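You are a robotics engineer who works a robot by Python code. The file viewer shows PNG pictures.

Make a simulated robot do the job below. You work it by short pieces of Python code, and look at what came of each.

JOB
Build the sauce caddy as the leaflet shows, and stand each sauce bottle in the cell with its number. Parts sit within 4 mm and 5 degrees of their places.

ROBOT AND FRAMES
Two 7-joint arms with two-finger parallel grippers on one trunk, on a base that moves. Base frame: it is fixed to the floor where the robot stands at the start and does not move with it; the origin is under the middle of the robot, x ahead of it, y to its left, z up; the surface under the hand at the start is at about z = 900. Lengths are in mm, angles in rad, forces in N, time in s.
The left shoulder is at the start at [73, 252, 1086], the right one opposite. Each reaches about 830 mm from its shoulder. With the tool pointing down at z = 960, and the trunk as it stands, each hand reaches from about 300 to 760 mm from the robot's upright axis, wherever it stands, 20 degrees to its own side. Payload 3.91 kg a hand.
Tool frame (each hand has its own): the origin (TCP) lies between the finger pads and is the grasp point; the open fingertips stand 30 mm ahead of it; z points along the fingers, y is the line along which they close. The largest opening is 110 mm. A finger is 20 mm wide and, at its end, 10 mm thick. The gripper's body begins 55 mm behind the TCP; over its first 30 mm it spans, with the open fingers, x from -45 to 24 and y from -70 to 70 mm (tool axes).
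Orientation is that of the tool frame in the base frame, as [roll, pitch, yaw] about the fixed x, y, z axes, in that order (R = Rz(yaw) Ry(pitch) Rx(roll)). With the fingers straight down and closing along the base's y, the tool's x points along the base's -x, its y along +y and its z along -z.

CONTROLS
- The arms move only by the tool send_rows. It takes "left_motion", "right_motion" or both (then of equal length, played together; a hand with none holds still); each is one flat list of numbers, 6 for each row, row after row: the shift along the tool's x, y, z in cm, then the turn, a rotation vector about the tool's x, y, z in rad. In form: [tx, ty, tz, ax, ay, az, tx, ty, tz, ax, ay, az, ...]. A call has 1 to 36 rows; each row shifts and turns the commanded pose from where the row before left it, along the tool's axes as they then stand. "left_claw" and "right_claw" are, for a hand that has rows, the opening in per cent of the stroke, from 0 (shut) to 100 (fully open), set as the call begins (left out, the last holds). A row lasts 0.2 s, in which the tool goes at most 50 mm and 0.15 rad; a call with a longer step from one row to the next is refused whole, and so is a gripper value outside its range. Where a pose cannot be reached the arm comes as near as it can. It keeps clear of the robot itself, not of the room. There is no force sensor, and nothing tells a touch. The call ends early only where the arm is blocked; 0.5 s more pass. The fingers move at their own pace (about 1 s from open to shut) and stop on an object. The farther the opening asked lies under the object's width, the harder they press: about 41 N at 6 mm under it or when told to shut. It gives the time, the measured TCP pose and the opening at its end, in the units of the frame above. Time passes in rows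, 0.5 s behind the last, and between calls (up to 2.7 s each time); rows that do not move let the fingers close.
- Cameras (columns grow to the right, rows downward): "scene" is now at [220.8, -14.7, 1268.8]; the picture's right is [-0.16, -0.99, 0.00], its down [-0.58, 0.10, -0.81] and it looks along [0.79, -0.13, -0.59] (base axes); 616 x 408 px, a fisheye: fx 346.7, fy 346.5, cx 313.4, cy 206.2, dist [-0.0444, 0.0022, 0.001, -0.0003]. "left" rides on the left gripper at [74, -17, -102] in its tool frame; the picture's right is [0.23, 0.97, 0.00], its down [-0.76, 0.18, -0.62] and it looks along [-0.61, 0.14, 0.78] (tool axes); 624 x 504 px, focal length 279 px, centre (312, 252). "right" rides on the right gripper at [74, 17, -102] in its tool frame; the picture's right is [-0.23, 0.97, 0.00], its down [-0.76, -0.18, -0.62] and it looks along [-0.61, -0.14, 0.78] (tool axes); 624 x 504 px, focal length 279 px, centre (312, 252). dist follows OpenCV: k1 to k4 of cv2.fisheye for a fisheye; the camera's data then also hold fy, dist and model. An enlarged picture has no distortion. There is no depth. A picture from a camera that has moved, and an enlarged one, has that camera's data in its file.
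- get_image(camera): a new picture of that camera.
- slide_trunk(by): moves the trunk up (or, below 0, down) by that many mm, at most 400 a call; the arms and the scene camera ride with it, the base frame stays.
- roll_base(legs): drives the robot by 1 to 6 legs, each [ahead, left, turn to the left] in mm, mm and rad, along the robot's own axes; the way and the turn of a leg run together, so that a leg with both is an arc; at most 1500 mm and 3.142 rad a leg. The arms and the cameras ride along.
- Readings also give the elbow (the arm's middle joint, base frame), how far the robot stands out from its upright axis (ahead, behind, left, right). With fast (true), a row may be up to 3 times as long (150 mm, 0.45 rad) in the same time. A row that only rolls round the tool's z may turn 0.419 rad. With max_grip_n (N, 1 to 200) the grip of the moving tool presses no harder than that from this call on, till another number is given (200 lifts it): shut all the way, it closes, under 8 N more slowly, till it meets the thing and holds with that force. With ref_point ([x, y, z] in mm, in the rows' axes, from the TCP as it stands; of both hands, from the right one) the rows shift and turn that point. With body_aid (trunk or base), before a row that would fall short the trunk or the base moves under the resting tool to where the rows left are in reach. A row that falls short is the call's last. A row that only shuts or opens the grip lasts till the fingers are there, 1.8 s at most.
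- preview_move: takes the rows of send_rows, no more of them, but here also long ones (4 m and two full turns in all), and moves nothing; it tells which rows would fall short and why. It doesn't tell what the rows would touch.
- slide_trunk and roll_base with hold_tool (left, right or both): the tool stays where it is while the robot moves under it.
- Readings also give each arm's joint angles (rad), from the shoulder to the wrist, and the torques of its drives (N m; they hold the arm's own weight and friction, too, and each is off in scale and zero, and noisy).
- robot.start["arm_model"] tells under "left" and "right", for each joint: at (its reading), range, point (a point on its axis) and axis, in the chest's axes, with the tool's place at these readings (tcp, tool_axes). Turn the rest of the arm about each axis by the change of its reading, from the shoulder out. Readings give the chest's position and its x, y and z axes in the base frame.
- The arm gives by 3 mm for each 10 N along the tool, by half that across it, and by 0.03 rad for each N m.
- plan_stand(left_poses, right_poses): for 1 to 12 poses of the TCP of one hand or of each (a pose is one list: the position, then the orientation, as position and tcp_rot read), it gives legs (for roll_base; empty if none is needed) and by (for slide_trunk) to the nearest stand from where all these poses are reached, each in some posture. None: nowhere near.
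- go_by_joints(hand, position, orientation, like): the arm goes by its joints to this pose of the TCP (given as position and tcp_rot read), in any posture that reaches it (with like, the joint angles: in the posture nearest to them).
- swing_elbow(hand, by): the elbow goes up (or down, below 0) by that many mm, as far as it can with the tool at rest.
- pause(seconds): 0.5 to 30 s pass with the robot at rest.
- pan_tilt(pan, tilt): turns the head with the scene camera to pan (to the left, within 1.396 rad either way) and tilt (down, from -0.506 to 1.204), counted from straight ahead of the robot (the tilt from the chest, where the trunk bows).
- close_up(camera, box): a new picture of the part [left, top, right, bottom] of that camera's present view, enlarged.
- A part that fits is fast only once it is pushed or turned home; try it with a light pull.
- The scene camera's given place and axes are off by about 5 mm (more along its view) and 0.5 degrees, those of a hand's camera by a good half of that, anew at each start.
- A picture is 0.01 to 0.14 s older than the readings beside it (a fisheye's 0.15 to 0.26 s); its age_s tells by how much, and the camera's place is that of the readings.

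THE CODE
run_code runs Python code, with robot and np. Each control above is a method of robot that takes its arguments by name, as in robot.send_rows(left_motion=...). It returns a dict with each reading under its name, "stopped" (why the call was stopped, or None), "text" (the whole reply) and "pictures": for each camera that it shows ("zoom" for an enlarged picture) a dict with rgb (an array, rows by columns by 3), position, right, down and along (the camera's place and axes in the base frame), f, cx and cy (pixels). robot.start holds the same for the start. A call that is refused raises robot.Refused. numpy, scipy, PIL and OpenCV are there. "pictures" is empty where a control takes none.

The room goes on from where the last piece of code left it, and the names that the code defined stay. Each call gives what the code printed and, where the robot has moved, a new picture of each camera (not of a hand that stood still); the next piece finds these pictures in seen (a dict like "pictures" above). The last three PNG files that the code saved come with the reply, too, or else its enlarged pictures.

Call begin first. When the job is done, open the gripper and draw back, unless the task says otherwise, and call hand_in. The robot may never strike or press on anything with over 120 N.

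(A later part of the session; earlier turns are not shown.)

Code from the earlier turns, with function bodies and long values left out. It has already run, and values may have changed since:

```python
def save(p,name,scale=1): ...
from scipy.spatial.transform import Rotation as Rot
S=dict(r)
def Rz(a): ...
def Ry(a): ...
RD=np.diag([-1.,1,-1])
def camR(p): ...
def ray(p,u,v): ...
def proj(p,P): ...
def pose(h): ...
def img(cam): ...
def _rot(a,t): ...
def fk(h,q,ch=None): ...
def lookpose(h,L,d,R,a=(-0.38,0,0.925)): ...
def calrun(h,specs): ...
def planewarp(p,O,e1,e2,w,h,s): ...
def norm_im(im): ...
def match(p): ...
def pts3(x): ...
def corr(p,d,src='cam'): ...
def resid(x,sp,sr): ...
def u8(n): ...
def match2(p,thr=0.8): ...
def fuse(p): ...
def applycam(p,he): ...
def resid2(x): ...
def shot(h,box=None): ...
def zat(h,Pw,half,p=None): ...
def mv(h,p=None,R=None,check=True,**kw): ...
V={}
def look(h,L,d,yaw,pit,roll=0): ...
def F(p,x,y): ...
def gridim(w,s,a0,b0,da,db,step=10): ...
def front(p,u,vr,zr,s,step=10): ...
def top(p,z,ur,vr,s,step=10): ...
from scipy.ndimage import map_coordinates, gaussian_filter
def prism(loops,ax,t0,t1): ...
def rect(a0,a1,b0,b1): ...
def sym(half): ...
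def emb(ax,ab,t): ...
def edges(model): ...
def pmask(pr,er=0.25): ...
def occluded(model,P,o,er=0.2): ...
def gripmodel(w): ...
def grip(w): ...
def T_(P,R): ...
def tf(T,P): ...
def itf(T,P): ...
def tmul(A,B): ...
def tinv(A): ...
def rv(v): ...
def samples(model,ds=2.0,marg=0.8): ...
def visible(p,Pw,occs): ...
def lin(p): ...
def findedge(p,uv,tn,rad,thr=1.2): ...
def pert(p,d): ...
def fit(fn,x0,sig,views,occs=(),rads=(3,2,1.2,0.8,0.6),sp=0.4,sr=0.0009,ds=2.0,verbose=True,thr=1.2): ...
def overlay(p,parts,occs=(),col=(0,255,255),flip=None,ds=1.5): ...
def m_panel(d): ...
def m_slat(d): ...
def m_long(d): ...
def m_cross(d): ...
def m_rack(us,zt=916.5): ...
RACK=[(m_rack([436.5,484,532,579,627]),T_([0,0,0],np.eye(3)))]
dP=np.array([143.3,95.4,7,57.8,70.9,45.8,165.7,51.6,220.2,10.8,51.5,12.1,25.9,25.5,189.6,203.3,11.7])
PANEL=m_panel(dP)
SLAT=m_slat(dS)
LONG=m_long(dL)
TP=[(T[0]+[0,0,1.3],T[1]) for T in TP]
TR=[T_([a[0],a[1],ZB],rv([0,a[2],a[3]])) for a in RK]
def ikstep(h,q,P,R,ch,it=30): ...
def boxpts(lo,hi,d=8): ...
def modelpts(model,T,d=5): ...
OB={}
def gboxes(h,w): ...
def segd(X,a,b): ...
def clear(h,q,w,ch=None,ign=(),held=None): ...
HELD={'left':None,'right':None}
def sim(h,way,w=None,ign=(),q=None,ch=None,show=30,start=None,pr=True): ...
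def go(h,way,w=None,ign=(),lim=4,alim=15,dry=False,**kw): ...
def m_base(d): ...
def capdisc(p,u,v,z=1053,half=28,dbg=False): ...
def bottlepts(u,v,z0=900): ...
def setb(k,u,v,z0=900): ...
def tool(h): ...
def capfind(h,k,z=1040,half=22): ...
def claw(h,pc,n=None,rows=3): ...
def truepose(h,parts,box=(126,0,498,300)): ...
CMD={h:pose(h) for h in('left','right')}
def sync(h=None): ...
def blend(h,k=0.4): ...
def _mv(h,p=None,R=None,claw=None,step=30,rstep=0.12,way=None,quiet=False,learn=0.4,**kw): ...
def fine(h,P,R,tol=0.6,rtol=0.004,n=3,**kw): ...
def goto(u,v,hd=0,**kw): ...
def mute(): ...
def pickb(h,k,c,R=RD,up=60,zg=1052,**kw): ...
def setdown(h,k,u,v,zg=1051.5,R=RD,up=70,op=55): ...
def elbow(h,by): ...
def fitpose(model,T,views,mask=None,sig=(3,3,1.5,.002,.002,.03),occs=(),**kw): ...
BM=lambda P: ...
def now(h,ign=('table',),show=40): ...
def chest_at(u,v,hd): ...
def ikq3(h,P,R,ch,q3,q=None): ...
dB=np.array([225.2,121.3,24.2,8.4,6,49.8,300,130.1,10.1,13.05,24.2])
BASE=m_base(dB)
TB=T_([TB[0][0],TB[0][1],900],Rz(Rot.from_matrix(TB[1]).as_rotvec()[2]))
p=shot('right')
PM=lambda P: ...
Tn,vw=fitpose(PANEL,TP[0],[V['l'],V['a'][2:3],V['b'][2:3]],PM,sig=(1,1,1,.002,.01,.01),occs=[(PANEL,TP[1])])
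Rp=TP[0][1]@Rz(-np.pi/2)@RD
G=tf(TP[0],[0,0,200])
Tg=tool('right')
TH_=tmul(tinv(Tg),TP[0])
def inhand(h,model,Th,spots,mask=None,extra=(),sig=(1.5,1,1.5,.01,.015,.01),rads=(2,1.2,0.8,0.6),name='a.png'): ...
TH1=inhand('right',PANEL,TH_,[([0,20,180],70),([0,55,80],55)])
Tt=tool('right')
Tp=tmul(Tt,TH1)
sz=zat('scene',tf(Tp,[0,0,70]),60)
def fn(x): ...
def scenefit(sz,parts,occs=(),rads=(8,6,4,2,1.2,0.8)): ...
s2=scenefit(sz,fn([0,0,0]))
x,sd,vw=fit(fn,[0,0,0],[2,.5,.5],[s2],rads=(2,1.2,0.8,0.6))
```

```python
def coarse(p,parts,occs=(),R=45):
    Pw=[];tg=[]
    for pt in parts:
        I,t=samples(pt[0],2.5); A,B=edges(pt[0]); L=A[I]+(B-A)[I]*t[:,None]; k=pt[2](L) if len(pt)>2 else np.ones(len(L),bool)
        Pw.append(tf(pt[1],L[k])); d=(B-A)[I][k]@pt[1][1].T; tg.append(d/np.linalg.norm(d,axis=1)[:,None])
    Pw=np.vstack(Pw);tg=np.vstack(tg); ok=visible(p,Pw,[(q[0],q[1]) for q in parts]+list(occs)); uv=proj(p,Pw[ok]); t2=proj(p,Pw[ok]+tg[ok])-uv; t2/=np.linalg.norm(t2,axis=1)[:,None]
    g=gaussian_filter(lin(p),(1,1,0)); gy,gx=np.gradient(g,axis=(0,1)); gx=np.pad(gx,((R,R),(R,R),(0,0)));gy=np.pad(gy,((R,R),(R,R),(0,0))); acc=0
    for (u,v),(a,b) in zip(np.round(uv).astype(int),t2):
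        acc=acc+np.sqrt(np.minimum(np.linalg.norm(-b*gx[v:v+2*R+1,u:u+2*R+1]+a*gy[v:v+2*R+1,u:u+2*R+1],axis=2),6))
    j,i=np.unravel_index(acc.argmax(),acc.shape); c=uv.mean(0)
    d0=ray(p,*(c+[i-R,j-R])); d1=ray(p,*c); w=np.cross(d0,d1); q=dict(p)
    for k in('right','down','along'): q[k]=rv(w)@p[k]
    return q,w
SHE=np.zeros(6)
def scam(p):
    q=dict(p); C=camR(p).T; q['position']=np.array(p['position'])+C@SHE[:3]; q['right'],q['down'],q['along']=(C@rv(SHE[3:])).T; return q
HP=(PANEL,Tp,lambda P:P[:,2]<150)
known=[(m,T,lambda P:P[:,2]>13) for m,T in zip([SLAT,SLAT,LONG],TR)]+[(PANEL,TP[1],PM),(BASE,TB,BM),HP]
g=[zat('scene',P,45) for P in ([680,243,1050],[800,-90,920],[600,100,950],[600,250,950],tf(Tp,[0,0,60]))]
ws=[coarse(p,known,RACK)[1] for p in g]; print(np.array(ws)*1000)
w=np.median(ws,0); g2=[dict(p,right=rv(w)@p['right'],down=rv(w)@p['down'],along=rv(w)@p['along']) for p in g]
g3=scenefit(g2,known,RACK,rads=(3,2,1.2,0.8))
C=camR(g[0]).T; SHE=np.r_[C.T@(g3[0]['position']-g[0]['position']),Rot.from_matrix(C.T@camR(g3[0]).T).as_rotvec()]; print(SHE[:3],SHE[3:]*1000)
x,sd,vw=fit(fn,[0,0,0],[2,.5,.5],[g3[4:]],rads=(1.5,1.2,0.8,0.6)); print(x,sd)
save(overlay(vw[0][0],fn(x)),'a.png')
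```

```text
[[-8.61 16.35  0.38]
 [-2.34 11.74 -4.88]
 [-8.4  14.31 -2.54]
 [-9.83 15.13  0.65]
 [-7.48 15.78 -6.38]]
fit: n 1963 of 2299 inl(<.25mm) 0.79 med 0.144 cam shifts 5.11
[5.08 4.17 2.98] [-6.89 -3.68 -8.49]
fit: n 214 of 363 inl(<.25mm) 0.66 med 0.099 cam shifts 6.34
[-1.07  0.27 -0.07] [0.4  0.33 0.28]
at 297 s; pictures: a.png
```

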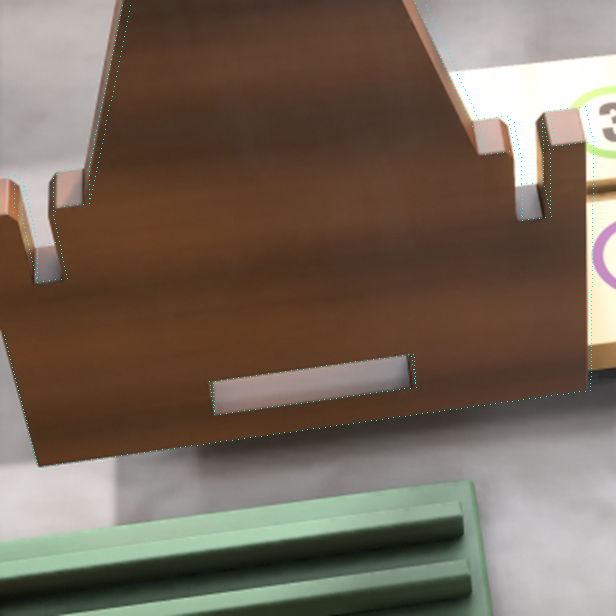

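```python
def fn2(x):
    d=dP.copy(); d[[1,4,6,8,11,12,14,15]]+=x[6]
    return known[:-1]+[(m_panel(d),(Tp[0]+x[:3]-[0,0,x[6]],rv(x[3:6])@Tp[1]),lambda P:P[:,2]<150)]
x,sd,vw=fit(fn2,np.zeros(7),[2,3,2,.005,.005,.005,2],[g3],occs=RACK,rads=(5,4,3,2,1.2,0.8,0.6)); print(x[:3],x[3:6]*1000,x[6],sd)
g4=vw[0]; print(np.r_[C.T@(g4[0]['position']-g[0]['position']),Rot.from_matrix(C.T@camR(g4[0]).T).as_rotvec()*1000])
save(np.hstack([overlay(vw[0][4],fn2(x)),overlay(vw[0][2],fn2(x),RACK)]),'a.png')
```

```text
fit: n 2172 of 2295 inl(<.25mm) 0.84 med 0.121 cam shifts 0.14
[ 0.18  2.2  -0.1 ] [-2.26 -0.27  1.72] -0.8599643227162357 [0.18 0.08 0.22 0.   0.   0.   0.2 ]
[ 4.99  4.02  3.01 -7.1  -3.61 -8.67]
at 297 s; pictures: a.png
```

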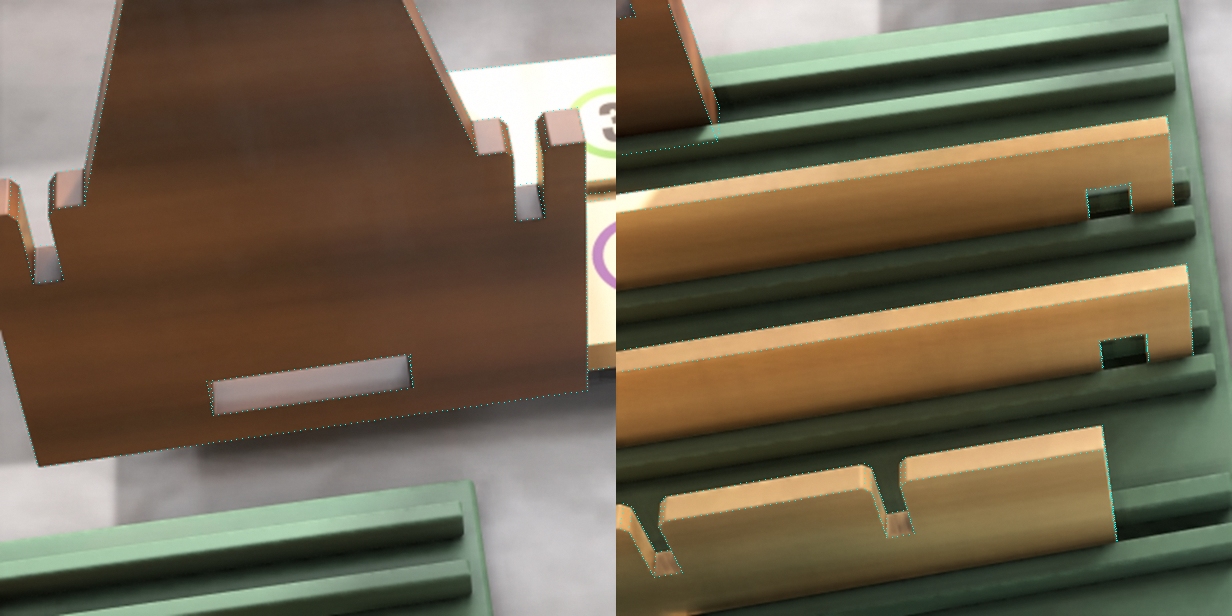

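```python
SHE=np.r_[C.T@(g4[0]['position']-g[0]['position']),Rot.from_matrix(C.T@camR(g4[0]).T).as_rotvec()]
off=0.85
dP[[1,4,6,8,11,12,14,15]]-=off; PANEL=m_panel(dP); TP=[(T[0]+[0,0,off],T[1]) for T in TP]; TH1=(tf(TH1,[0,0,off]),TH1[1]); Tp=tmul(Tt,TH1)
p=shot('right'); ps=[zat('right',P,70,p) for P in (tf(TB,[0,90,24]),tf(TB,[0,-80,24]),[600,120,950])]
kn=[(m,T,lambda P:P[:,2]>13) for m,T in zip([SLAT,SLAT,LONG],TR)]+[(BASE,TB,BM)]
x,sd,vw=fit(lambda x:kn,[0],[1],[ps],occs=RACK+[(PANEL,Tp)],sp=3,sr=0.01,rads=(3,2,1.2,0.8,0.6))
Tv=vw[0][0]['tool']; print('vision tool - fused',Tv[0]-Tt[0],Rot.from_matrix(Tv[1]@Tt[1].T).as_rotvec()*1000,'panel bottom shift',tmul(Tv,TH1)[0]-Tp[0])
print('tcp',pose('right')[0],'fk',fk('right',S['right_joint angles'])[0],'fused',Tt[0],'cmd',CMD['right'][0]); mute()
```

```text
fit: n 662 of 677 inl(<.25mm) 0.7 med 0.15 cam shifts 2.62
vision tool - fused [0.11 2.62 0.1 ] [-4.8  -0.09 -2.3 ] panel bottom shift [0.12 1.67 0.12]
tcp [ 690.79   60.76 1166.7 ] fk [ 689.8    61.36 1167.55] fused [ 689.58   60.89 1167.23] cmd [ 689.03   61.48 1167.33]
at 297 s; pictures: m.png
```

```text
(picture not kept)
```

```python
import inspect
src_fit='''
def fit(fn,x0,sig,views,occs=(),rads=(3,2,1.2,0.8,0.6),sp=0.8,sr=0.0015,ds=2.0,verbose=True,thr=1.2):
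    x0=np.array(x0,float); sig=np.array(sig,float); n=len(x0); z=np.zeros(n+6*len(views))
    SC=np.array([[g[0]['sp'][0]]*3+[g[0]['sp'][1]]*3 if 'sp' in g[0] else ([sp]*3+[sr]*3 if 'tool' in g[0] else [3]*3+[0.005]*3) for g in views])
    def unpack(z): return x0+z[:n]*sig,z[n:].reshape(-1,6)*SC
    parts=fn(x0); SM=[samples(pt[0],ds) for pt in parts]
    def pts(parts):
        out=[];tg=[]
        for pt,(I,t) in zip(parts,SM):
            A,B=edges(pt[0]); out.append(tf(pt[1],A[I]+(B-A)[I]*t[:,None])); tg.append((B-A)[I]@pt[1][1].T)
        tg=np.vstack(tg); return np.vstack(out),tg/np.linalg.norm(tg,axis=1)[:,None]
    use=np.concatenate([pt[2]((lambda A,B,I,t:A[I]+(B-A)[I]*t[:,None])(*edges(pt[0]),*sm)) if len(pt)>2 else np.ones(len(sm[0]),bool) for pt,sm in zip(parts,SM)])
    for rad in rads:
        x,D=unpack(z); parts=fn(x); Pw,tg=pts(parts); obs=[]
        for gi,g in enumerate(views):
            for p in g:
                lin(p); q=pert(p,D[gi]); ok=visible(q,Pw,[(pt[0],pt[1]) for pt in parts]+list(occs))&use; idx=np.where(ok)[0]
                if len(idx)==0: continue
                uv=proj(q,Pw[idx]); t2=proj(q,Pw[idx]+0.5*tg[idx])-uv; ln=np.linalg.norm(t2,axis=1)
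                ppm=p['f']/np.linalg.norm(Pw[idx]-q['position'],axis=1); k=ln>0.12*ppm
                if k.sum()==0: continue
                idx=idx[k];uv=uv[k];t2=t2[k]/ln[k,None];ppm=ppm[k]
                m,nr,ok,gv=findedge(p,uv,t2,max(1.5,np.round(rad*np.median(ppm)*2)/2),thr)
                obs.append((gi,p,idx[ok],m[ok],nr[ok],ppm[ok],np.minimum(gv[ok]/6,1)**0.5,len(idx)))
        def raw(z):
            x,D=unpack(z); Pw,_=pts(fn(x)); return np.concatenate([((proj(pert(p,D[gi]),Pw[idx])-m)*nr).sum(1)/ppm for gi,p,idx,m,nr,ppm,w,_ in obs])
        w0=np.concatenate([o[6] for o in obs]); e=raw(z)
        J=np.stack([(raw(z+1e-3*np.eye(len(z))[k])-e)/1e-3 for k in range(len(z))],1); dz=np.zeros_like(z); c=max(0.15,rad/3)
        for it in range(12):
            r_=e+J@dz; W=w0**2/(1+(r_/c)**2)**2/0.4**2
            Hh=J.T@(J*W[:,None])+np.eye(len(z)); dz=-np.linalg.solve(Hh,J.T@(W*e)+z)
        z=z+dz
    r_=raw(z); x,D=unpack(z); sd=np.sqrt(np.diag(np.linalg.inv(Hh)))[:n]*sig
    if verbose:
        gi=np.concatenate([[o[0]]*len(o[2]) for o in obs])
        print('fit inliers',['%d/%d'%((np.abs(r_[gi==k])<0.25).sum(),sum(o[7] for o in obs if o[0]==k)) for k in range(len(views))],'med',round(np.median(np.abs(r_)),3),'cam shifts',np.abs(D[:,:3]).max(1).round(1))
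    return x,sd,[[pert(p,D[gi]) for p in g] for gi,g in enumerate(views)]
'''
exec(src_fit)
def szat(P,half): 
    p=scam(img('scene')); return scam(zat('scene',P,half,p))
def shots(cam,spots):
    if cam=='scene': return [szat(P,hf) for P,hf in spots]
    p=shot(cam); return [zat(cam,P,hf,p) for P,hf in spots]
def rvec(R): return Rot.from_matrix(R).as_rotvec()
def measure(h,model,Th,asm,TA,Tgoal,spots,hmask=None,occs=(),rads=(4,3,2,1.2,0.8,0.6),show=None,hsig=(.3,.2,.6,.001,.002,.0015),pts=((0,0,0),),asig=(3,3,2,.004,.004,.008)):
    """asm: list of (model,T rel. to assembly,mask); Tgoal: wanted pose of held part rel. to assembly; spots: {cam:[(point in assembly frame,half)]}"""
    groups=[]
    for cam,sp_ in spots.items():
        g=shots(cam,[(tf(TA,P),hf) for P,hf in sp_])
        for p in g: p['sp']=(1e-3,1e-6) if cam==h else ((3,0.005) if cam=='scene' else (2,0.004))
        groups.append(g)
    Tt=tool(h)
    def poses(x): return (TA[0]+x[:3],rv(x[3:6])@TA[1]),tmul(Tt,(rv(x[9:12])@Th[0]+x[6:9],rv(x[9:12])@Th[1]))
    def f(x):
        A,H=poses(x); return [(m,tmul(A,T),mk) for m,T,mk in asm]+[(model,H)+((hmask,) if hmask else ())]
    x,sd,vw=fit(f,np.zeros(12),np.r_[asig,hsig],groups,occs=list(occs)+[(grip(S[h+'_width']),Tt)],rads=rads)
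    A,H=poses(x); rel=tmul(tinv(A),H)
    print('asm d',x[:3].round(1),(x[3:6]*1000).round(0),'hand d',x[6:9].round(1),(x[9:12]*1000).round(0))
    print('ERR',[(tf(rel,P)-tf(Tgoal,P)).round(2).tolist() for P in pts],'rot',(rvec(rel[1]@Tgoal[1].T)*1000).round(1))
    if show: save(np.hstack([overlay(vw[a][b],f(x),list(occs))[:504] if vw[a][b]['rgb'].shape[0]==504 else overlay(vw[a][b],f(x),list(occs))[56:560] for a,b in show]),'a.png')
    else: mute()
    return dict(A=A,H=H,Tt=Tt,Th=tmul(tinv(Tt),H),rel=rel,vw=vw,parts=f(x))
def target(h,M,Tgoal):
    """command pose that brings the held part to Tgoal (rel. to assembly), from measurement M"""
    want=tmul(tmul(M['A'],Tgoal),tinv(M['Th'])); P,R=M.get('cmd',CMD[h])
    return (P+want[0]-M['Tt'][0],want[1]@M['Tt'][1].T@R)
I3=np.eye(3)
ASM=[(BASE,T_([0,0,0],I3),BM)]
Rpan=Rz(np.pi/2)     # panel frame in base frame: panel y -> base -x
def TPg(y,z=0): return T_([0,y,z],Rpan)
Tw=tmul(tmul(TB,TPg(-163,50)),tinv(TH1)); print(Tw[0],Tw[1].round(2))
HELD['right']=([-75,-7,35],[72,7,200])
go('right',[([760,-40,1165],Rz(-1.2)@RD),Tw])
Tw=tmul(tmul(TB,TPg(-163,6)),tinv(TH1)); go('right',Tw,step=12,ign=('base','table'))
```

```text
[ 793.14 -177.95 1149.  ] [[-1.  0. -0.]
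 [ 0.  1. -0.]
 [ 0. -0. -1.]]
right at [ 793.1 -177.1 1147.6] err [-0.1  0.9 -1.4] [ 0. -1. -1.] w 11.8 q [1.84, 0.5, -1.59, 1.13, -1.47, 1.67, -2.53] el [ 526. -327. 1306.]
right at [ 792.6 -177.8 1104.9] err [-0.5  0.2 -0.1] [ 0. -2. -3.] w 11.8 q [1.8, 0.52, -1.64, 1.16, -1.48, 1.59, -2.52] el [ 526. -332. 1288.]
at 302 s; pictures: scene, right
```

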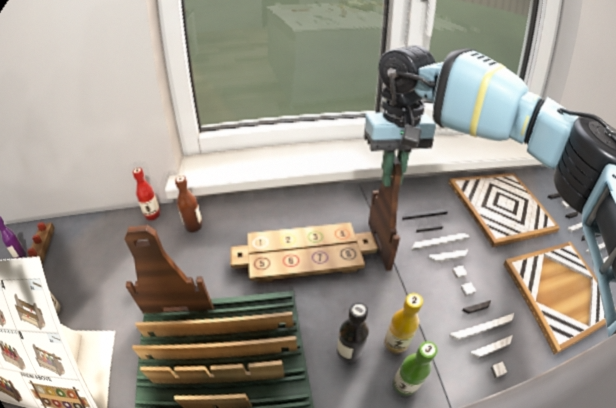

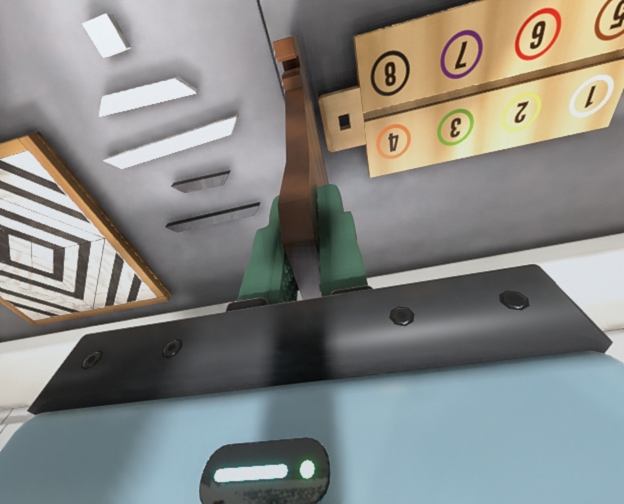

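```python
PMh=lambda P:P[:,2]<160
spR={'right':[([0,-140,20],50),([-60,-160,90],45),([0,-20,24],90)],'scene':[([0,-140,30],40),([0,0,24],60),([0,-160,120],45)]}
M=measure('right',PANEL,TH1,ASM,TB,TPg(-163,6),spR,PMh,show=[(0,0),(1,0)],pts=[(0,0,18)])
```

```text
fit inliers ['386/487', '1096/1464'] med 0.098 cam shifts [0.  1.8]
asm d [ 1.4  0.1 -0.3] [-0. -1. -1.] hand d [-0.   0.   0.2] [0. 0. 1.]
ERR [[-1.37, 0.09, 0.03]] rot [ 0.3 -0.8 -2.7]
at 302 s; pictures: a.png
```

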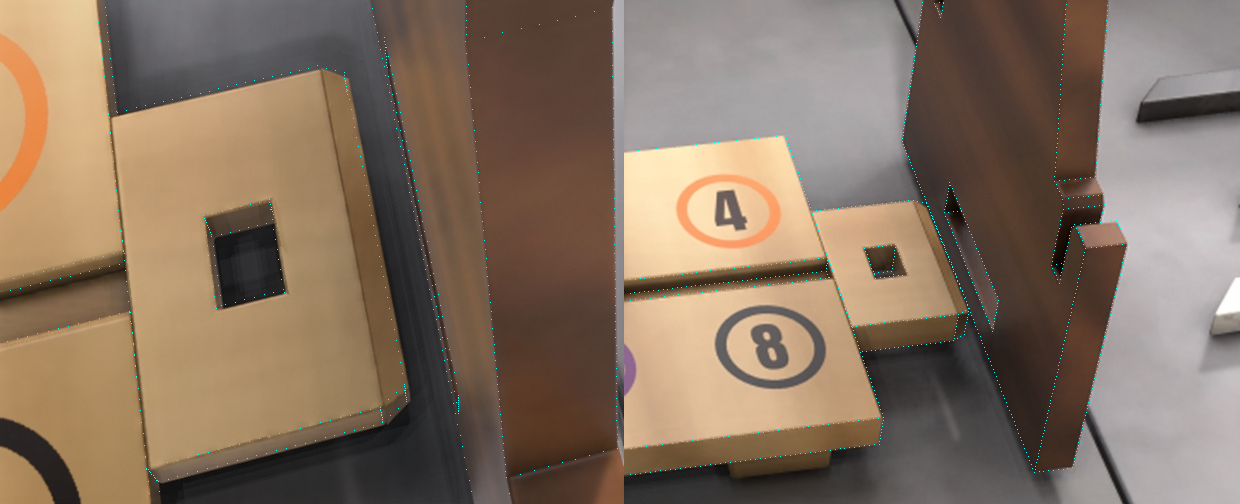

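```python
def m_base(d):
    Li,W,zt,gw,gd,tw,Lt,hc,hl,hw,tz,th,gc=d
    ms=[prism([sym([(W/2,zt-th),(W/2,zt),(gw/2+gc,zt),(gw/2,zt-gc),(gw/2,zt-gd)])],(0,2,1),-Li/2,Li/2)]
    for sg in(-1,1):
        ms.append(prism([[(-tw/2,sg*Li/2),(tw/2,sg*Li/2),(tw/2,sg*(Lt/2-4)),(-tw/2,sg*(Lt/2-4))],rect(-hw/2,hw/2,sg*hc-hl/2,sg*hc+hl/2)],(0,1,2),tz-th,tz))
    return ms
def fn(x): return [(m_base(x[:13]),T_([x[13],x[14],900],Rz(x[15])))]
gv=[dict(p) for p in M['vw'][0]]; 
for p in gv: p['sp']=(2,0.003)
x0=np.r_[225.2,121.3,24.2,7,6,49.8,300,130.1,10.1,13.05,24.2,12,1,TB[0][:2],rvec(TB[1])[2]]
x,sd,vw=fit(fn,x0,[1,1,.01,1,1,.5,1,.5,.5,.5,.5,.5,.5,2,2,.005],[V['i'],V['j'],V['k'][:2],[gv[0],gv[2]]],occs=[],rads=(2,1.5,1.2,0.8,0.6))
print(x[:13],sd[:13],x[13:])
save(np.hstack([overlay(vw[3][0],fn(x),ds=1),overlay(vw[0][0],fn(x),ds=1)]),'a.png')
```

```text
fit inliers ['168/192', '480/529', '467/665', '313/403'] med 0.076 cam shifts [0.7 0.6 0.4 0.8]
[224.67 121.08  24.2    7.38   7.31  49.55 300.16 130.08  10.21  13.25  24.11  11.89   0.87] [0.3  0.17 0.01 0.07 0.08 0.09 0.38 0.17 0.09 0.11 0.07 0.13 0.04] [795.81 -14.77  -0.  ]
at 302 s; pictures: a.png
```

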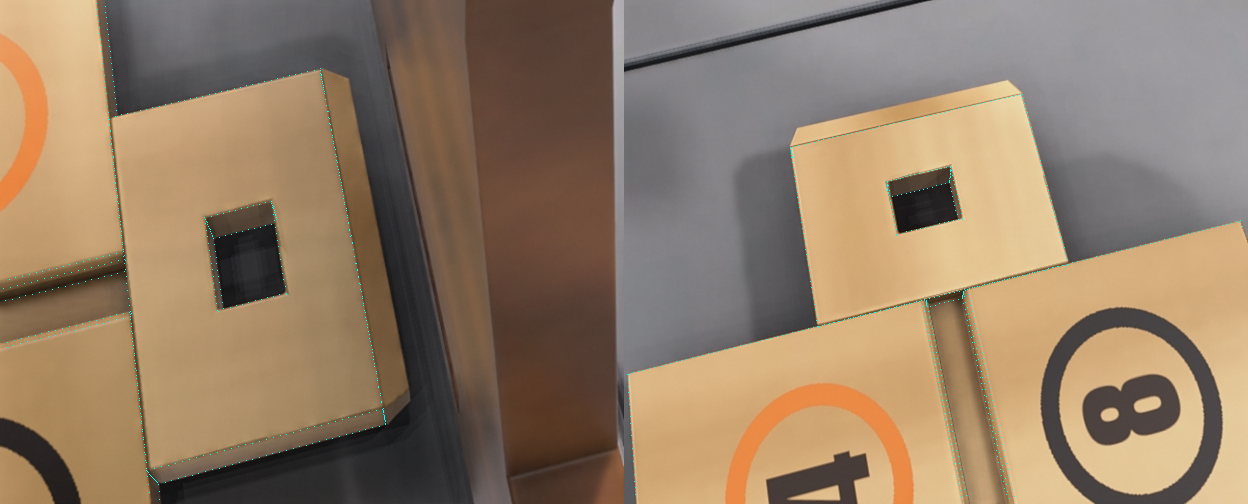

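```python
dB=x[:13].copy(); dB[[0,1,5]]=[224.9,121.2,49.7]; dB[4]=6.5; BASE=m_base(dB); ASM=[(BASE,T_([0,0,0],I3),lambda P:np.ones(len(P),bool))]
TB=T_([x[13],x[14],900],Rz(x[15]))
M=measure('right',PANEL,TH1,ASM,TB,TPg(-163,6),spR,PMh,pts=[(0,0,18)])
_mv('right',*target('right',M,TPg(-159,1.0)),step=2,learn=0)
M=measure('right',PANEL,TH1,ASM,TB,TPg(-159,1.0),spR,PMh,pts=[(0,0,18)],show=[(0,0),(1,0)])
```

```text
fit inliers ['434/610', '1212/1658'] med 0.107 cam shifts [0.  1.7]
asm d [ 1.1  0.1 -0.8] [-1. -1. -2.] hand d [-0.2 -0.1  0.5] [2. 1. 2.]
ERR [[-1.15, -0.19, 0.05]] rot [-0.6  0.3 -3.9]
right at [ 795.  -173.7 1099.6] err [ 0.9  0.2 -0.3] [0. 1. 4.] w 11.8 q [1.79, 0.5, -1.64, 1.14, -1.49, 1.58, -2.52] el [ 529. -326. 1285.]
fit inliers ['457/576', '1167/1635'] med 0.107 cam shifts [0.  1.1]
asm d [ 1.  -0.2 -0.5] [-0. -1. -1.] hand d [-0.1 -0.  -0. ] [-0.  1.  1.]
ERR [[0.9, 0.75, 0.02]] rot [1.4 0.9 5.5]
at 303 s; pictures: scene, right, m.png, a.png
```

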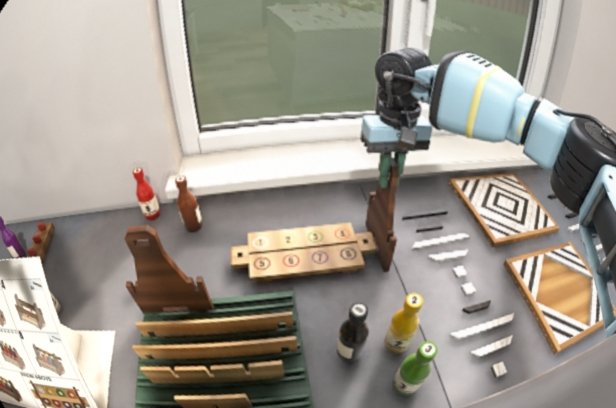

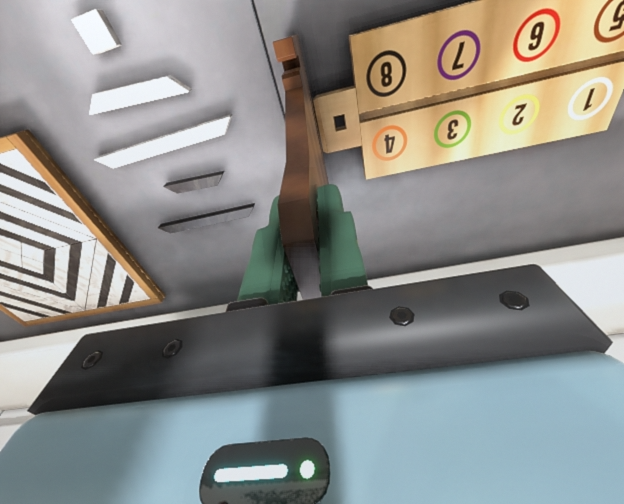

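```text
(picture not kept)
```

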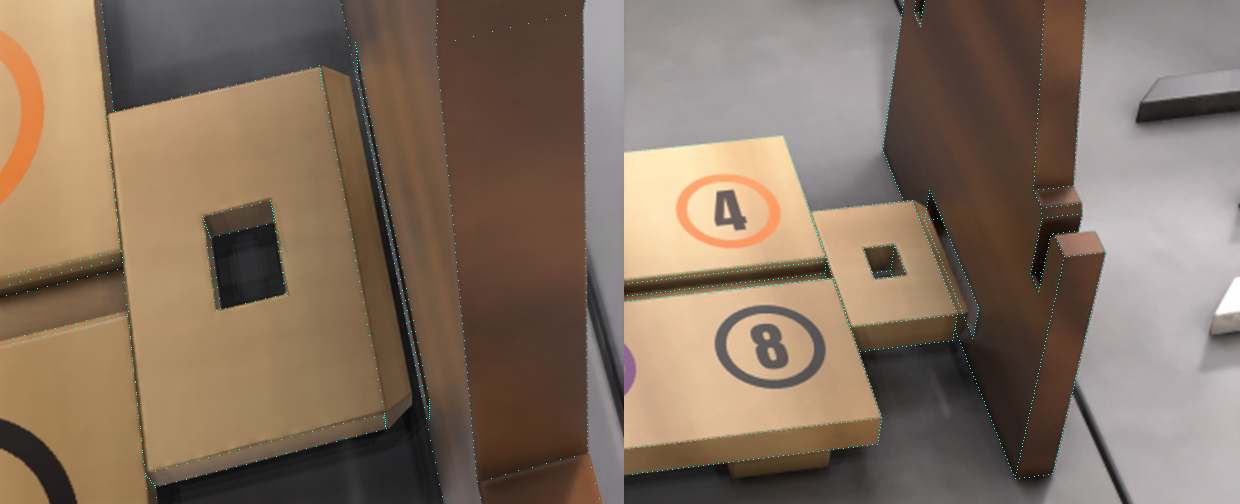

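```python
def servo(h,M,Tnow,Tnext,gain=0.55,pt=(0,0,0),**kw):
    """move by the nominal step Tnow->Tnext plus gain * measured error"""
    rel=M['rel']; Rc=rv(gain*rvec(Tnow[1]@rel[1].T)); e=tf(Tnow,pt)-tf(rel,pt)
    Rn=Tnext[1]@Tnow[1].T@Rc@rel[1]; pn=tf(rel,pt)+gain*e+tf(Tnext,pt)-tf(Tnow,pt)
    kw.setdefault('step',2); kw.setdefault('learn',0)
    return _mv(h,*target(h,M,(pn-Rn@np.array(pt,float),Rn)),**kw)
servo('right',M,TPg(-159,1.0),TPg(-150,0.3),pt=(0,0,18),step=1.5)
M=measure('right',PANEL,TH1,ASM,TB,TPg(-150,0.3),spR,PMh,pts=[(0,0,18)],show=[(0,0),(1,0)])
```

```text
right at [ 794.  -164.8 1099.1] err [ 0.5  0.3 -0.1] [-4.  2.  8.] w 11.8 q [1.78, 0.49, -1.64, 1.15, -1.49, 1.58, -2.51] el [ 526. -326. 1285.]
fit inliers ['394/521', '1115/1553'] med 0.102 cam shifts [0.  1.4]
asm d [0.6 0.1 0.3] [2. 0. 1.] hand d [-0.  -0.  -0.1] [0. 0. 1.]
ERR [[-0.29, -0.57, -0.15]] rot [-6.2  0.9  4.8]
at 305 s; pictures: scene, right, a.png
```

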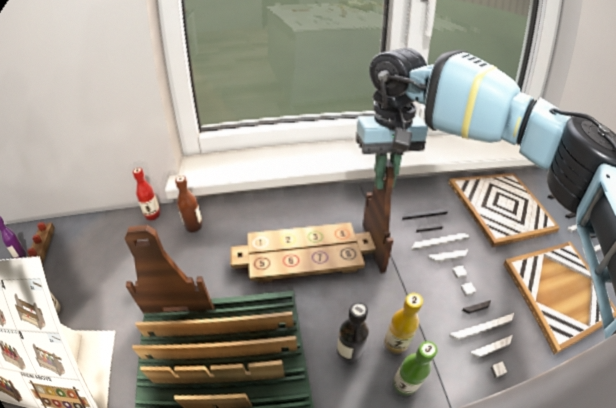

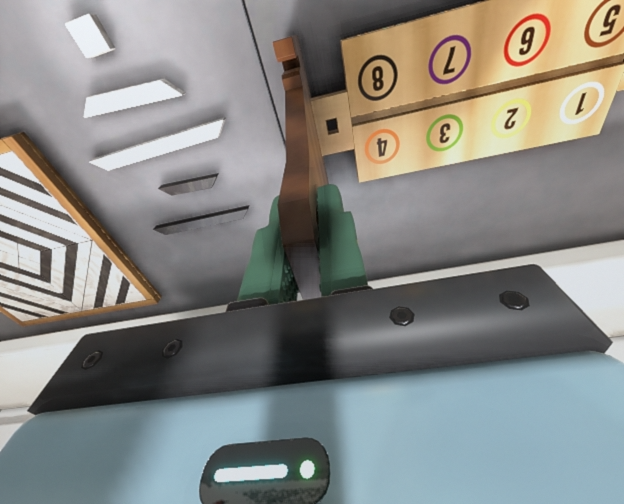

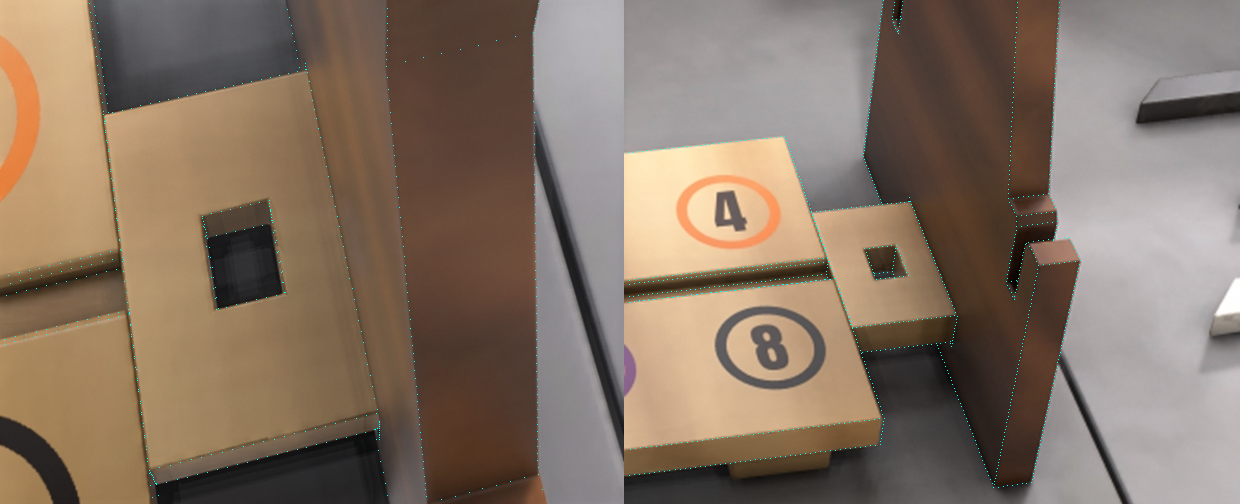

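```python
servo('right',M,TPg(-150,0.3),TPg(-132,0.3),pt=(0,0,18),step=2,gain=0.4)
spR={'right':[([0,-120,20],50),([-60,-125,90],45),([0,-20,24],90)],'scene':[([0,-120,30],40),([0,0,24],60),([0,-125,120],45)]}
M=measure('right',PANEL,TH1,ASM,TB,TPg(-132,0.3),spR,PMh,pts=[(0,0,18)])
if abs(tf(M['rel'],[0,0,18])[1]+132)<2:
    servo('right',M,TPg(-132,0.3),TPg(-116.5,0.3),pt=(0,0,18),step=2,gain=0.4)
    M=measure('right',PANEL,TH1,ASM,TB,TPg(-118.4,0),spR,PMh,pts=[(0,0,18)],show=[(0,0),(1,0)])
```

```text
right at [ 793.8 -146.7 1099.6] err [0.3 0.7 0.3] [-0.  2.  2.] w 11.8 q [1.78, 0.46, -1.64, 1.14, -1.48, 1.58, -2.47] el [ 537. -315. 1285.]
fit inliers ['441/548', '1174/1610'] med 0.107 cam shifts [0.  2.7]
asm d [ 0.8 -0.6  0.6] [-1.  1. -2.] hand d [-0.1 -0.  -0. ] [0. 0. 1.]
ERR [[-0.08, 1.35, -0.38]] rot [ 2.9 -0.3  0.4]
right at [ 793.7 -132.5 1099.3] err [ 0.  -0.3 -0.1] [-4.  2.  3.] w 11.8 q [1.78, 0.42, -1.64, 1.13, -1.49, 1.58, -2.45] el [ 537. -304. 1285.]
fit inliers ['351/492', '1144/1521'] med 0.102 cam shifts [0.  1.9]
asm d [0.  0.6 0.3] [-1.  1. -1.] hand d [-0.1 -0.  -0.2] [1. 0. 0.]
ERR [[0.22, -0.19, 0.2]] rot [-2.6  0.2 -0.4]
at 309 s; pictures: scene, right, m.png, a.png
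```

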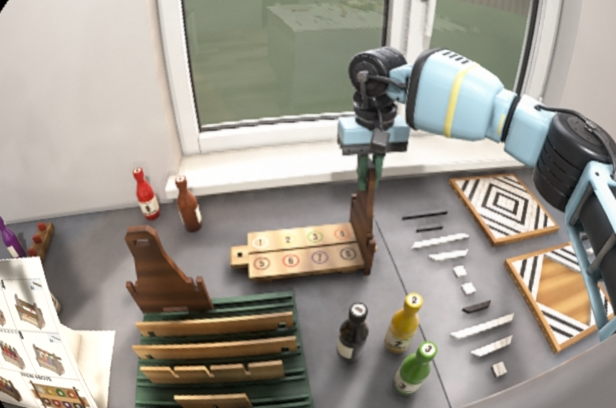

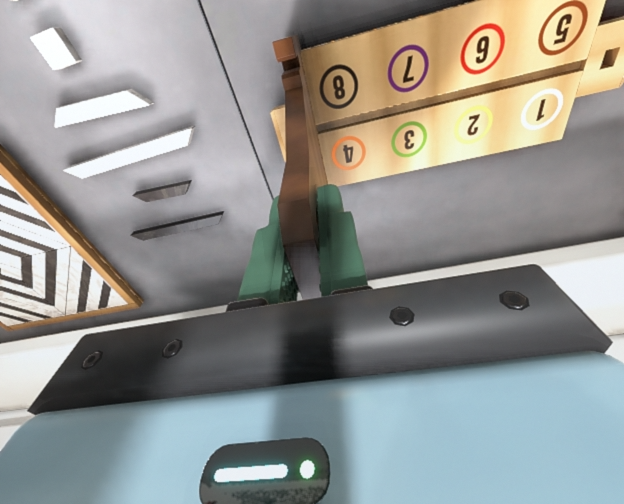

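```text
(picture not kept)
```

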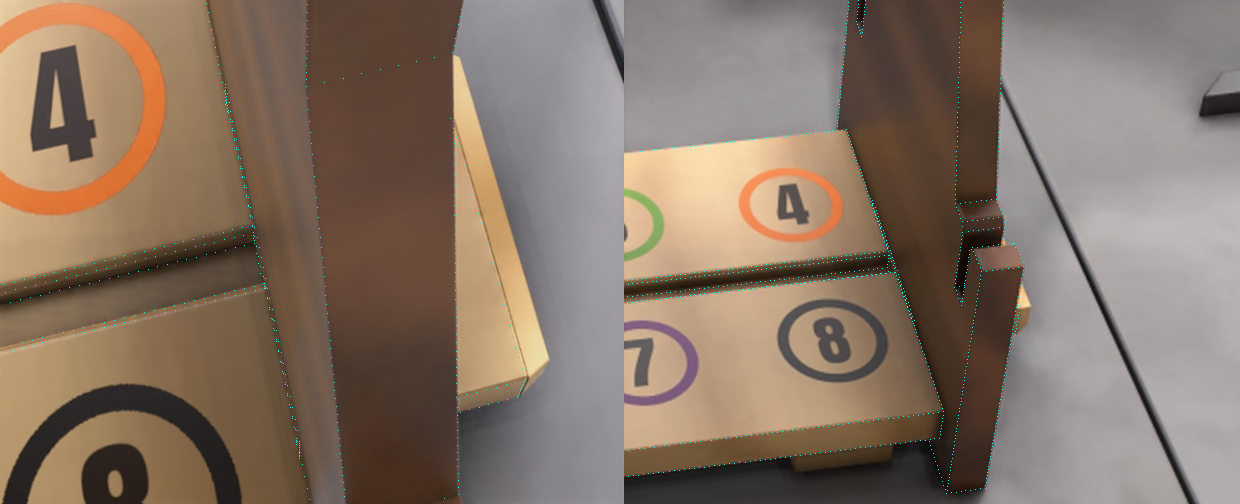

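```python
_mv('right',CMD['right'][0]+[0,0,-0.4],learn=0,quiet=True)
claw('right',20); claw('right',42); HELD['right']=None
TB=T_([M['A'][0][0],M['A'][0][1],900],Rz(rvec(M['A'][1])[2])); OB['base']=modelpts(BASE,TB)
OB['panelR']=modelpts(PANEL,tmul(TB,TPg(-118.4)))
go('right',(CMD['right'][0]+[0,0,100],RD),step=15)
go('right',([640,-280,1240],RD@Ry(-0.2)),quiet=True)
Rp=TP[1][1]@Rz(np.pi/2)@RD; G=tf(TP[1],[0,0,199])
go('left',[([600,300,1280],Rz(0.6)@RD),(G+[0,0,110],Rp)],claw=42)
V['m']=shots('left',[(tf(TP[1],[0,-10,200]),70),(tf(TP[1],[0,-55,90]),50)])
Tn,vw=fitpose(PANEL,TP[1],[V['m'],V['a'][1:2],V['b'][1:2]],PM,sig=(1,1,.5,.002,.01,.01))
save(np.hstack([overlay(q,[(PANEL,Tn)]) for q in vw[0]]),'a.png')
```

```text
right width 21.5
right width 46.6
right at [ 791.3 -131.7 1199. ] err [-2.3  0.5 -0. ] [1. 3. 4.] w 46.6 q [1.92, 0.39, -1.58, 1.04, -1.43, 1.75, -2.5] el [ 535. -292. 1332.]
left at [ 679.7  242.3 1216.3] err [ 2.1 -1.2 -0.8] [ 1. -2. -0.] w 46.6 q [2.48, 0.53, -2.21, 1.68, 2.21, -1.36, 2.45] el [ 467.  461. 1451.]
fit inliers ['283/371', '336/421', '372/475'] med 0.104 cam shifts [0.3 0.4 0.5]
d [0.4  0.07 0.03] [-0.8  1.2  0.2] sd [0.47 0.46 0.36] [0.9 1.1 1.1]
at 321 s; pictures: scene, right, left, a.png
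```

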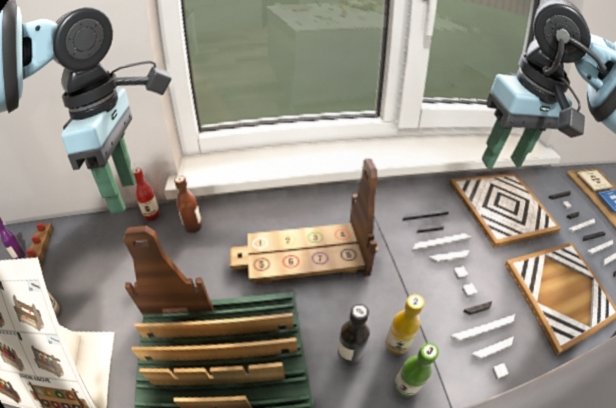

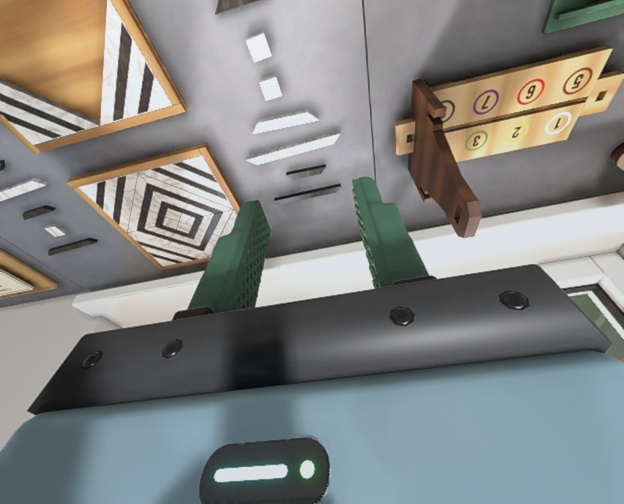

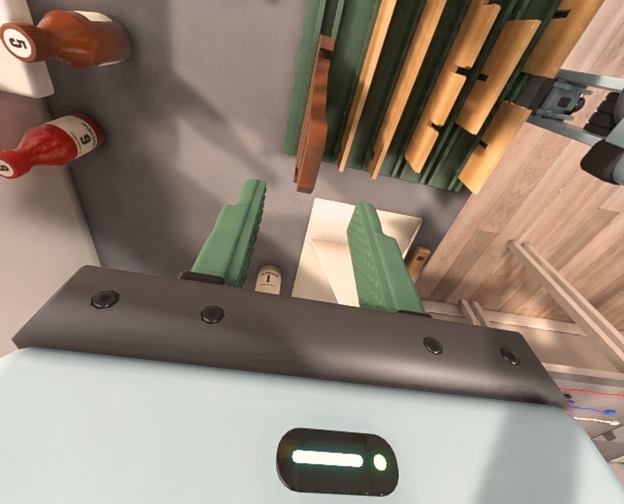

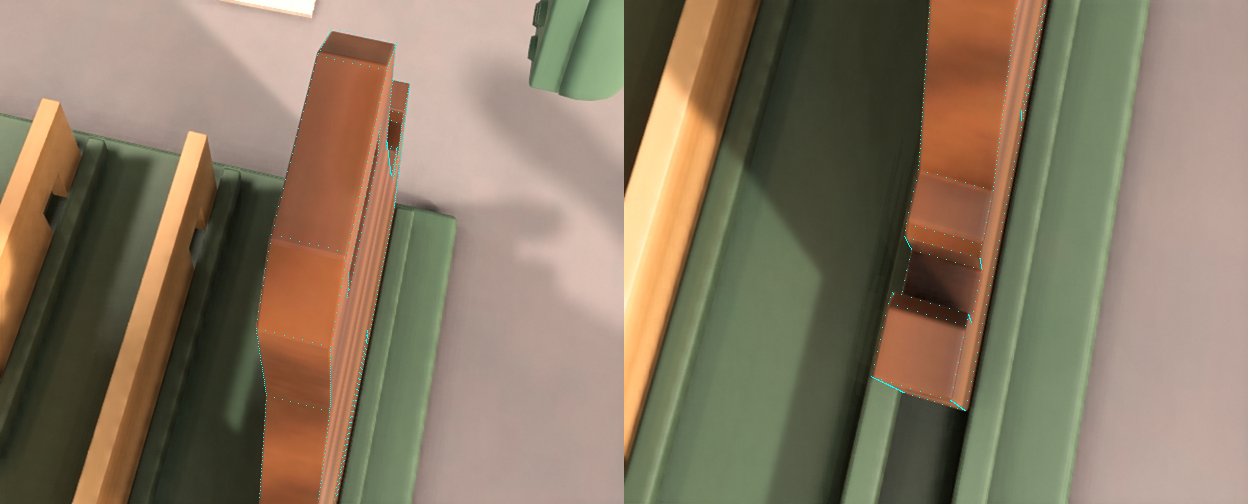

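```python
TP[1]=Tn; Rp=TP[1][1]@Rz(np.pi/2)@RD; G=tf(TP[1],[0,0,199])
go('left',(G+[0,0,65],Rp),quiet=True); fine('left',G+[0,0,65],Rp,n=2)
go('left',(G,Rp),step=12); 
claw('left',0,60)
Tg=tool('left'); TH_=tmul(tinv(Tg),TP[1]); print('in hand',TH_[0])
del OB['panelL']
go('left',(G+[0,0,25],Rp),step=8,quiet=True)
go('left',[(G+[30,-10,60],Rp)],step=15)
TH2=inhand('left',PANEL,TH_,[([0,-20,180],70),([0,-55,80],55)],name=None); print(TH2[0])
def TPgL(y,z=0): return T_([0,y,z],Rz(-np.pi/2))
HELD['left']=([-75,-7,35],[75,7,199])
Tw=tmul(tmul(TB,TPgL(163,50)),tinv(TH2)); print(Tw[0],Tw[1].round(2))
go('left',[([770,200,1160],Rz(0.9)@RD),Tw])
Tw=tmul(tmul(TB,TPgL(163,6)),tinv(TH2)); go('left',Tw,step=12,ign=('base','table'))
ASM1=ASM
spL={'left':[([0,140,20],50),([-60,160,90],45),([0,20,24],90)],'scene':[([0,140,30],40),([0,0,24],60),([0,160,120],45)]}
PR=[(PANEL,tmul(TB,TPg(-118.4)))]
M=measure('left',PANEL,TH2,ASM,TB,TPgL(163,6),spL,PMh,occs=PR,show=[(0,0),(1,0)],pts=[(0,0,18)])
```

```text
fine err [-0.02  0.55 -1.  ] [3.9 4.9 0.5]
left at [ 677.9  243.2 1107.1] err [-0.3 -0.5 -0. ] [-5. -2.  1.] w 46.6 q [2.26, 0.57, -2.22, 1.78, 2.0, -1.19, 2.56] el [ 493.  471. 1400.]
left width 11.7
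in hand [ -1.66   0.09 198.92]
left at [ 707.7  233.2 1165.5] err [-0.5 -0.5 -1.7] [2. 6. 1.] w 11.7 q [2.28, 0.51, -2.14, 1.59, 2.09, -1.35, 2.46] el [ 499.  451. 1411.]
fit inliers ['183/229'] med 0.059 cam shifts [0.]
inhand d [-0.1  -0.34 -1.22] [ 2.1 -2.1 -0.5] sd [0.11 0.07 0.87] [0.6 1.6 1.4]
[ -1.75  -0.25 197.7 ]
[ 795.81  149.03 1147.71] [[-1.    0.   -0.01]
 [ 0.    1.    0.  ]
 [ 0.01  0.   -1.  ]]
left at [ 794.9  148.6 1147.5] err [-0.9 -0.5 -0.2] [ 5. -1. -0.] w 11.7 q [1.99, 0.18, -1.9, 0.99, 1.96, -1.52, 0.76] el [ 557.  342. 1345.]
near {'rack/held': 14}
left at [ 796.4  149.1 1104. ] err [0.6 0.1 0.3] [-3.  2.  1.] w 11.7 q [1.93, 0.19, -1.93, 1.02, 1.94, -1.44, 0.78] el [ 559.  345. 1324.]
fit inliers ['500/613', '1263/1621'] med 0.091 cam shifts [0.  1.5]
asm d [-0.1  0.3  0.3] [ 1.  1. -1.] hand d [-0.1  0.1  0.4] [-0.  0. -1.]
ERR [[0.25, -0.64, -0.53]] rot [-3.8  0.8  2.8]
at 334 s; pictures: scene, left, a.png
```

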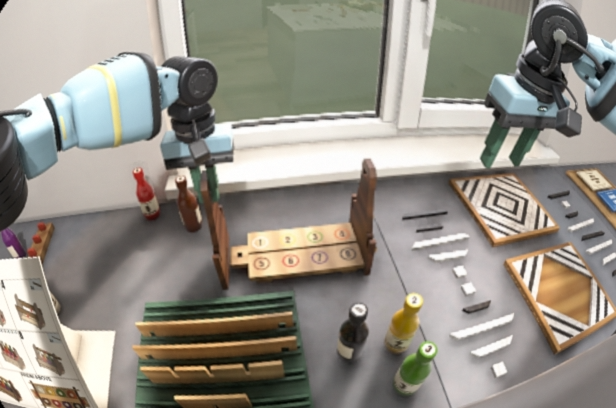

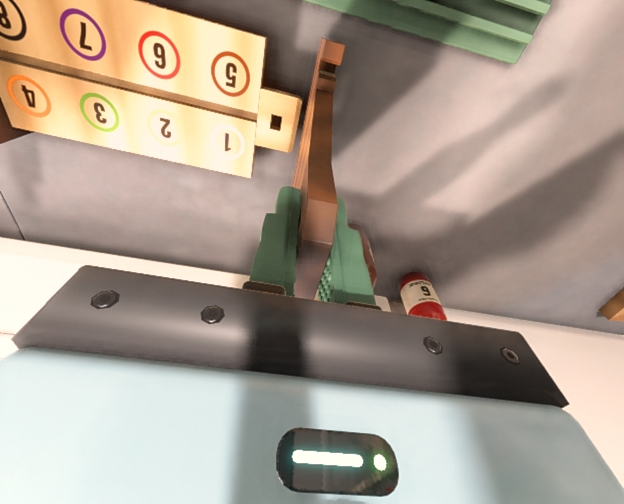

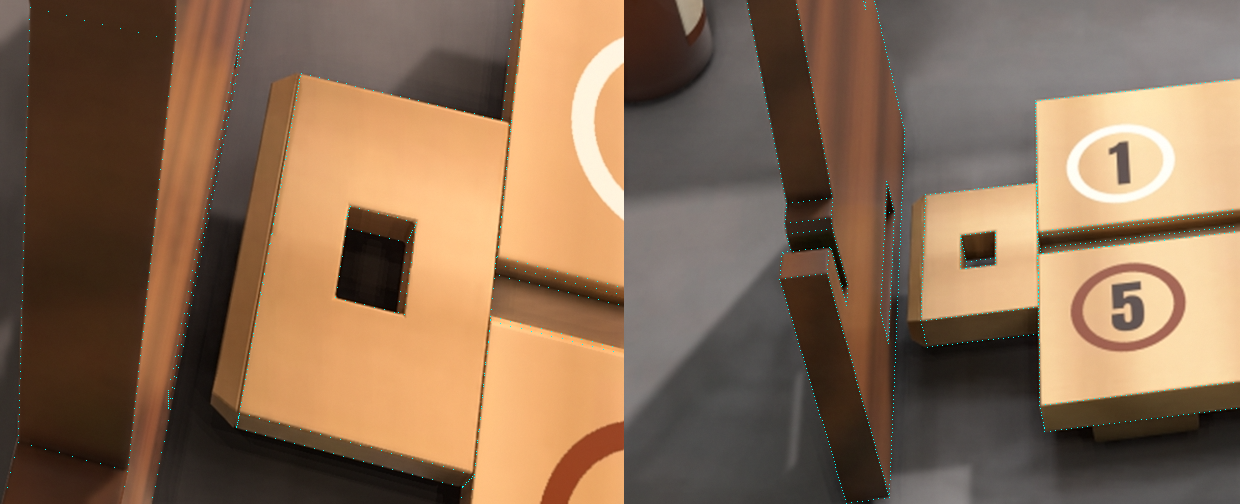

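```python
TH2=M['Th']
servo('left',M,TPgL(163,6),TPgL(159,0.9),pt=(0,0,18))
M=measure('left',PANEL,TH2,ASM,TB,TPgL(159,0.9),spL,PMh,occs=PR,pts=[(0,0,18)])
servo('left',M,TPgL(159,0.9),TPgL(150,0.3),pt=(0,0,18),step=1.5)
M=measure('left',PANEL,TH2,ASM,TB,TPgL(150,0.3),spL,PMh,occs=PR,pts=[(0,0,18)])
assert abs(tf(M['rel'],[0,0,18])[1]-150)<1.8
servo('left',M,TPgL(150,0.3),TPgL(132,0.3),pt=(0,0,18),gain=0.4)
spL={'left':[([0,120,20],50),([-60,125,90],45),([0,20,24],90)],'scene':[([0,120,30],40),([0,0,24],60),([0,125,120],45)]}
M=measure('left',PANEL,TH2,ASM,TB,TPgL(132,0.3),spL,PMh,occs=PR,pts=[(0,0,18)])
assert abs(tf(M['rel'],[0,0,18])[1]-132)<2
servo('left',M,TPgL(132,0.3),TPgL(116,0.3),pt=(0,0,18),gain=0.4)
M=measure('left',PANEL,TH2,ASM,TB,TPgL(118.4,0),spL,PMh,occs=PR,pts=[(0,0,18)],show=[(0,0),(1,0)])
```

```text
left at [ 795.9  145.6 1100. ] err [0.1 0.6 1. ] [-5.  0.  2.] w 11.7 q [1.92, 0.18, -1.93, 1.01, 1.94, -1.43, 0.78] el [ 562.  341. 1324.]
fit inliers ['502/613', '1235/1625'] med 0.1 cam shifts [0.  0.9]
asm d [0.2 1.7 0.8] [-0.  0. -0.] hand d [-0.1  0.   0.3] [ 0.  0. -1.]
ERR [[-0.2, -1.66, -0.05]] rot [-3.5  1.4  2.8]
left at [ 795.7  137.2 1099.4] err [-0.1  0.6  0.9] [ 1. -0. -0.] w 11.7 q [1.92, 0.15, -1.93, 0.99, 1.93, -1.44, 0.78] el [ 560.  332. 1322.]
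fit inliers ['429/531', '1146/1489'] med 0.095 cam shifts [0.  0.8]
asm d [0.2 1.4 0.7] [-0. -0.  0.] hand d [-0.1  0.   0.2] [ 0.  0. -0.]
ERR [[-0.14, 0.58, 0.11]] rot [ 4.   0.2 -1.4]
left at [ 795.8  118.4 1099. ] err [-0.  -0.3  0.6] [ 4. -0. -2.] w 11.7 q [1.91, 0.1, -1.92, 0.95, 1.93, -1.45, 0.79] el [ 563.  319. 1318.]
fit inliers ['452/567', '1088/1461'] med 0.097 cam shifts [0.  1.8]
asm d [0.7 0.6 0.3] [-2.  1. -0.] hand d [-0.1  0.1  0.4] [-2.  0. -1.]
ERR [[-0.59, 1.1, 0.22]] rot [ 8.4 -1.3 -1. ]
left at [ 796.   102.9 1099.6] err [-0.1  0.1  1.3] [11. -1.  0.] w 11.7 q [1.91, 0.05, -1.94, 0.9, 1.96, -1.45, 0.79] el [ 564.  301. 1320.]
fit inliers ['395/503', '1229/1614'] med 0.083 cam shifts [0.  1.9]
asm d [0.1 0.1 0.7] [ 1. -0.  0.] hand d [-0.   0.1  0. ] [-1.  0.  0.]
ERR [[0.26, 0.32, 0.75]] rot [ 8.8 -0.1 -0.2]
at 342 s; pictures: scene, left, m.png, a.png
```

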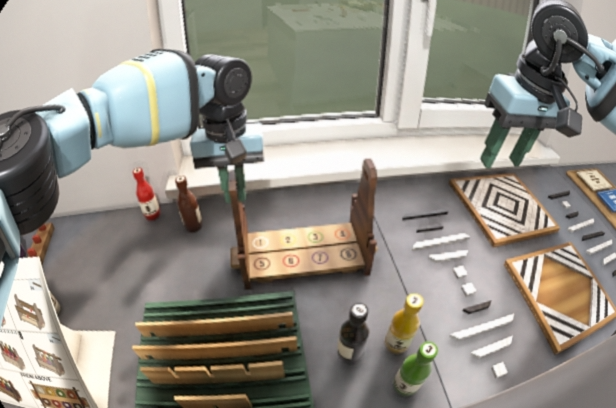

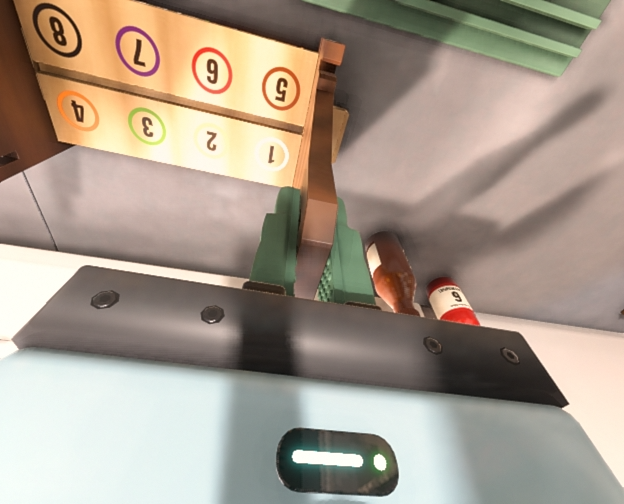

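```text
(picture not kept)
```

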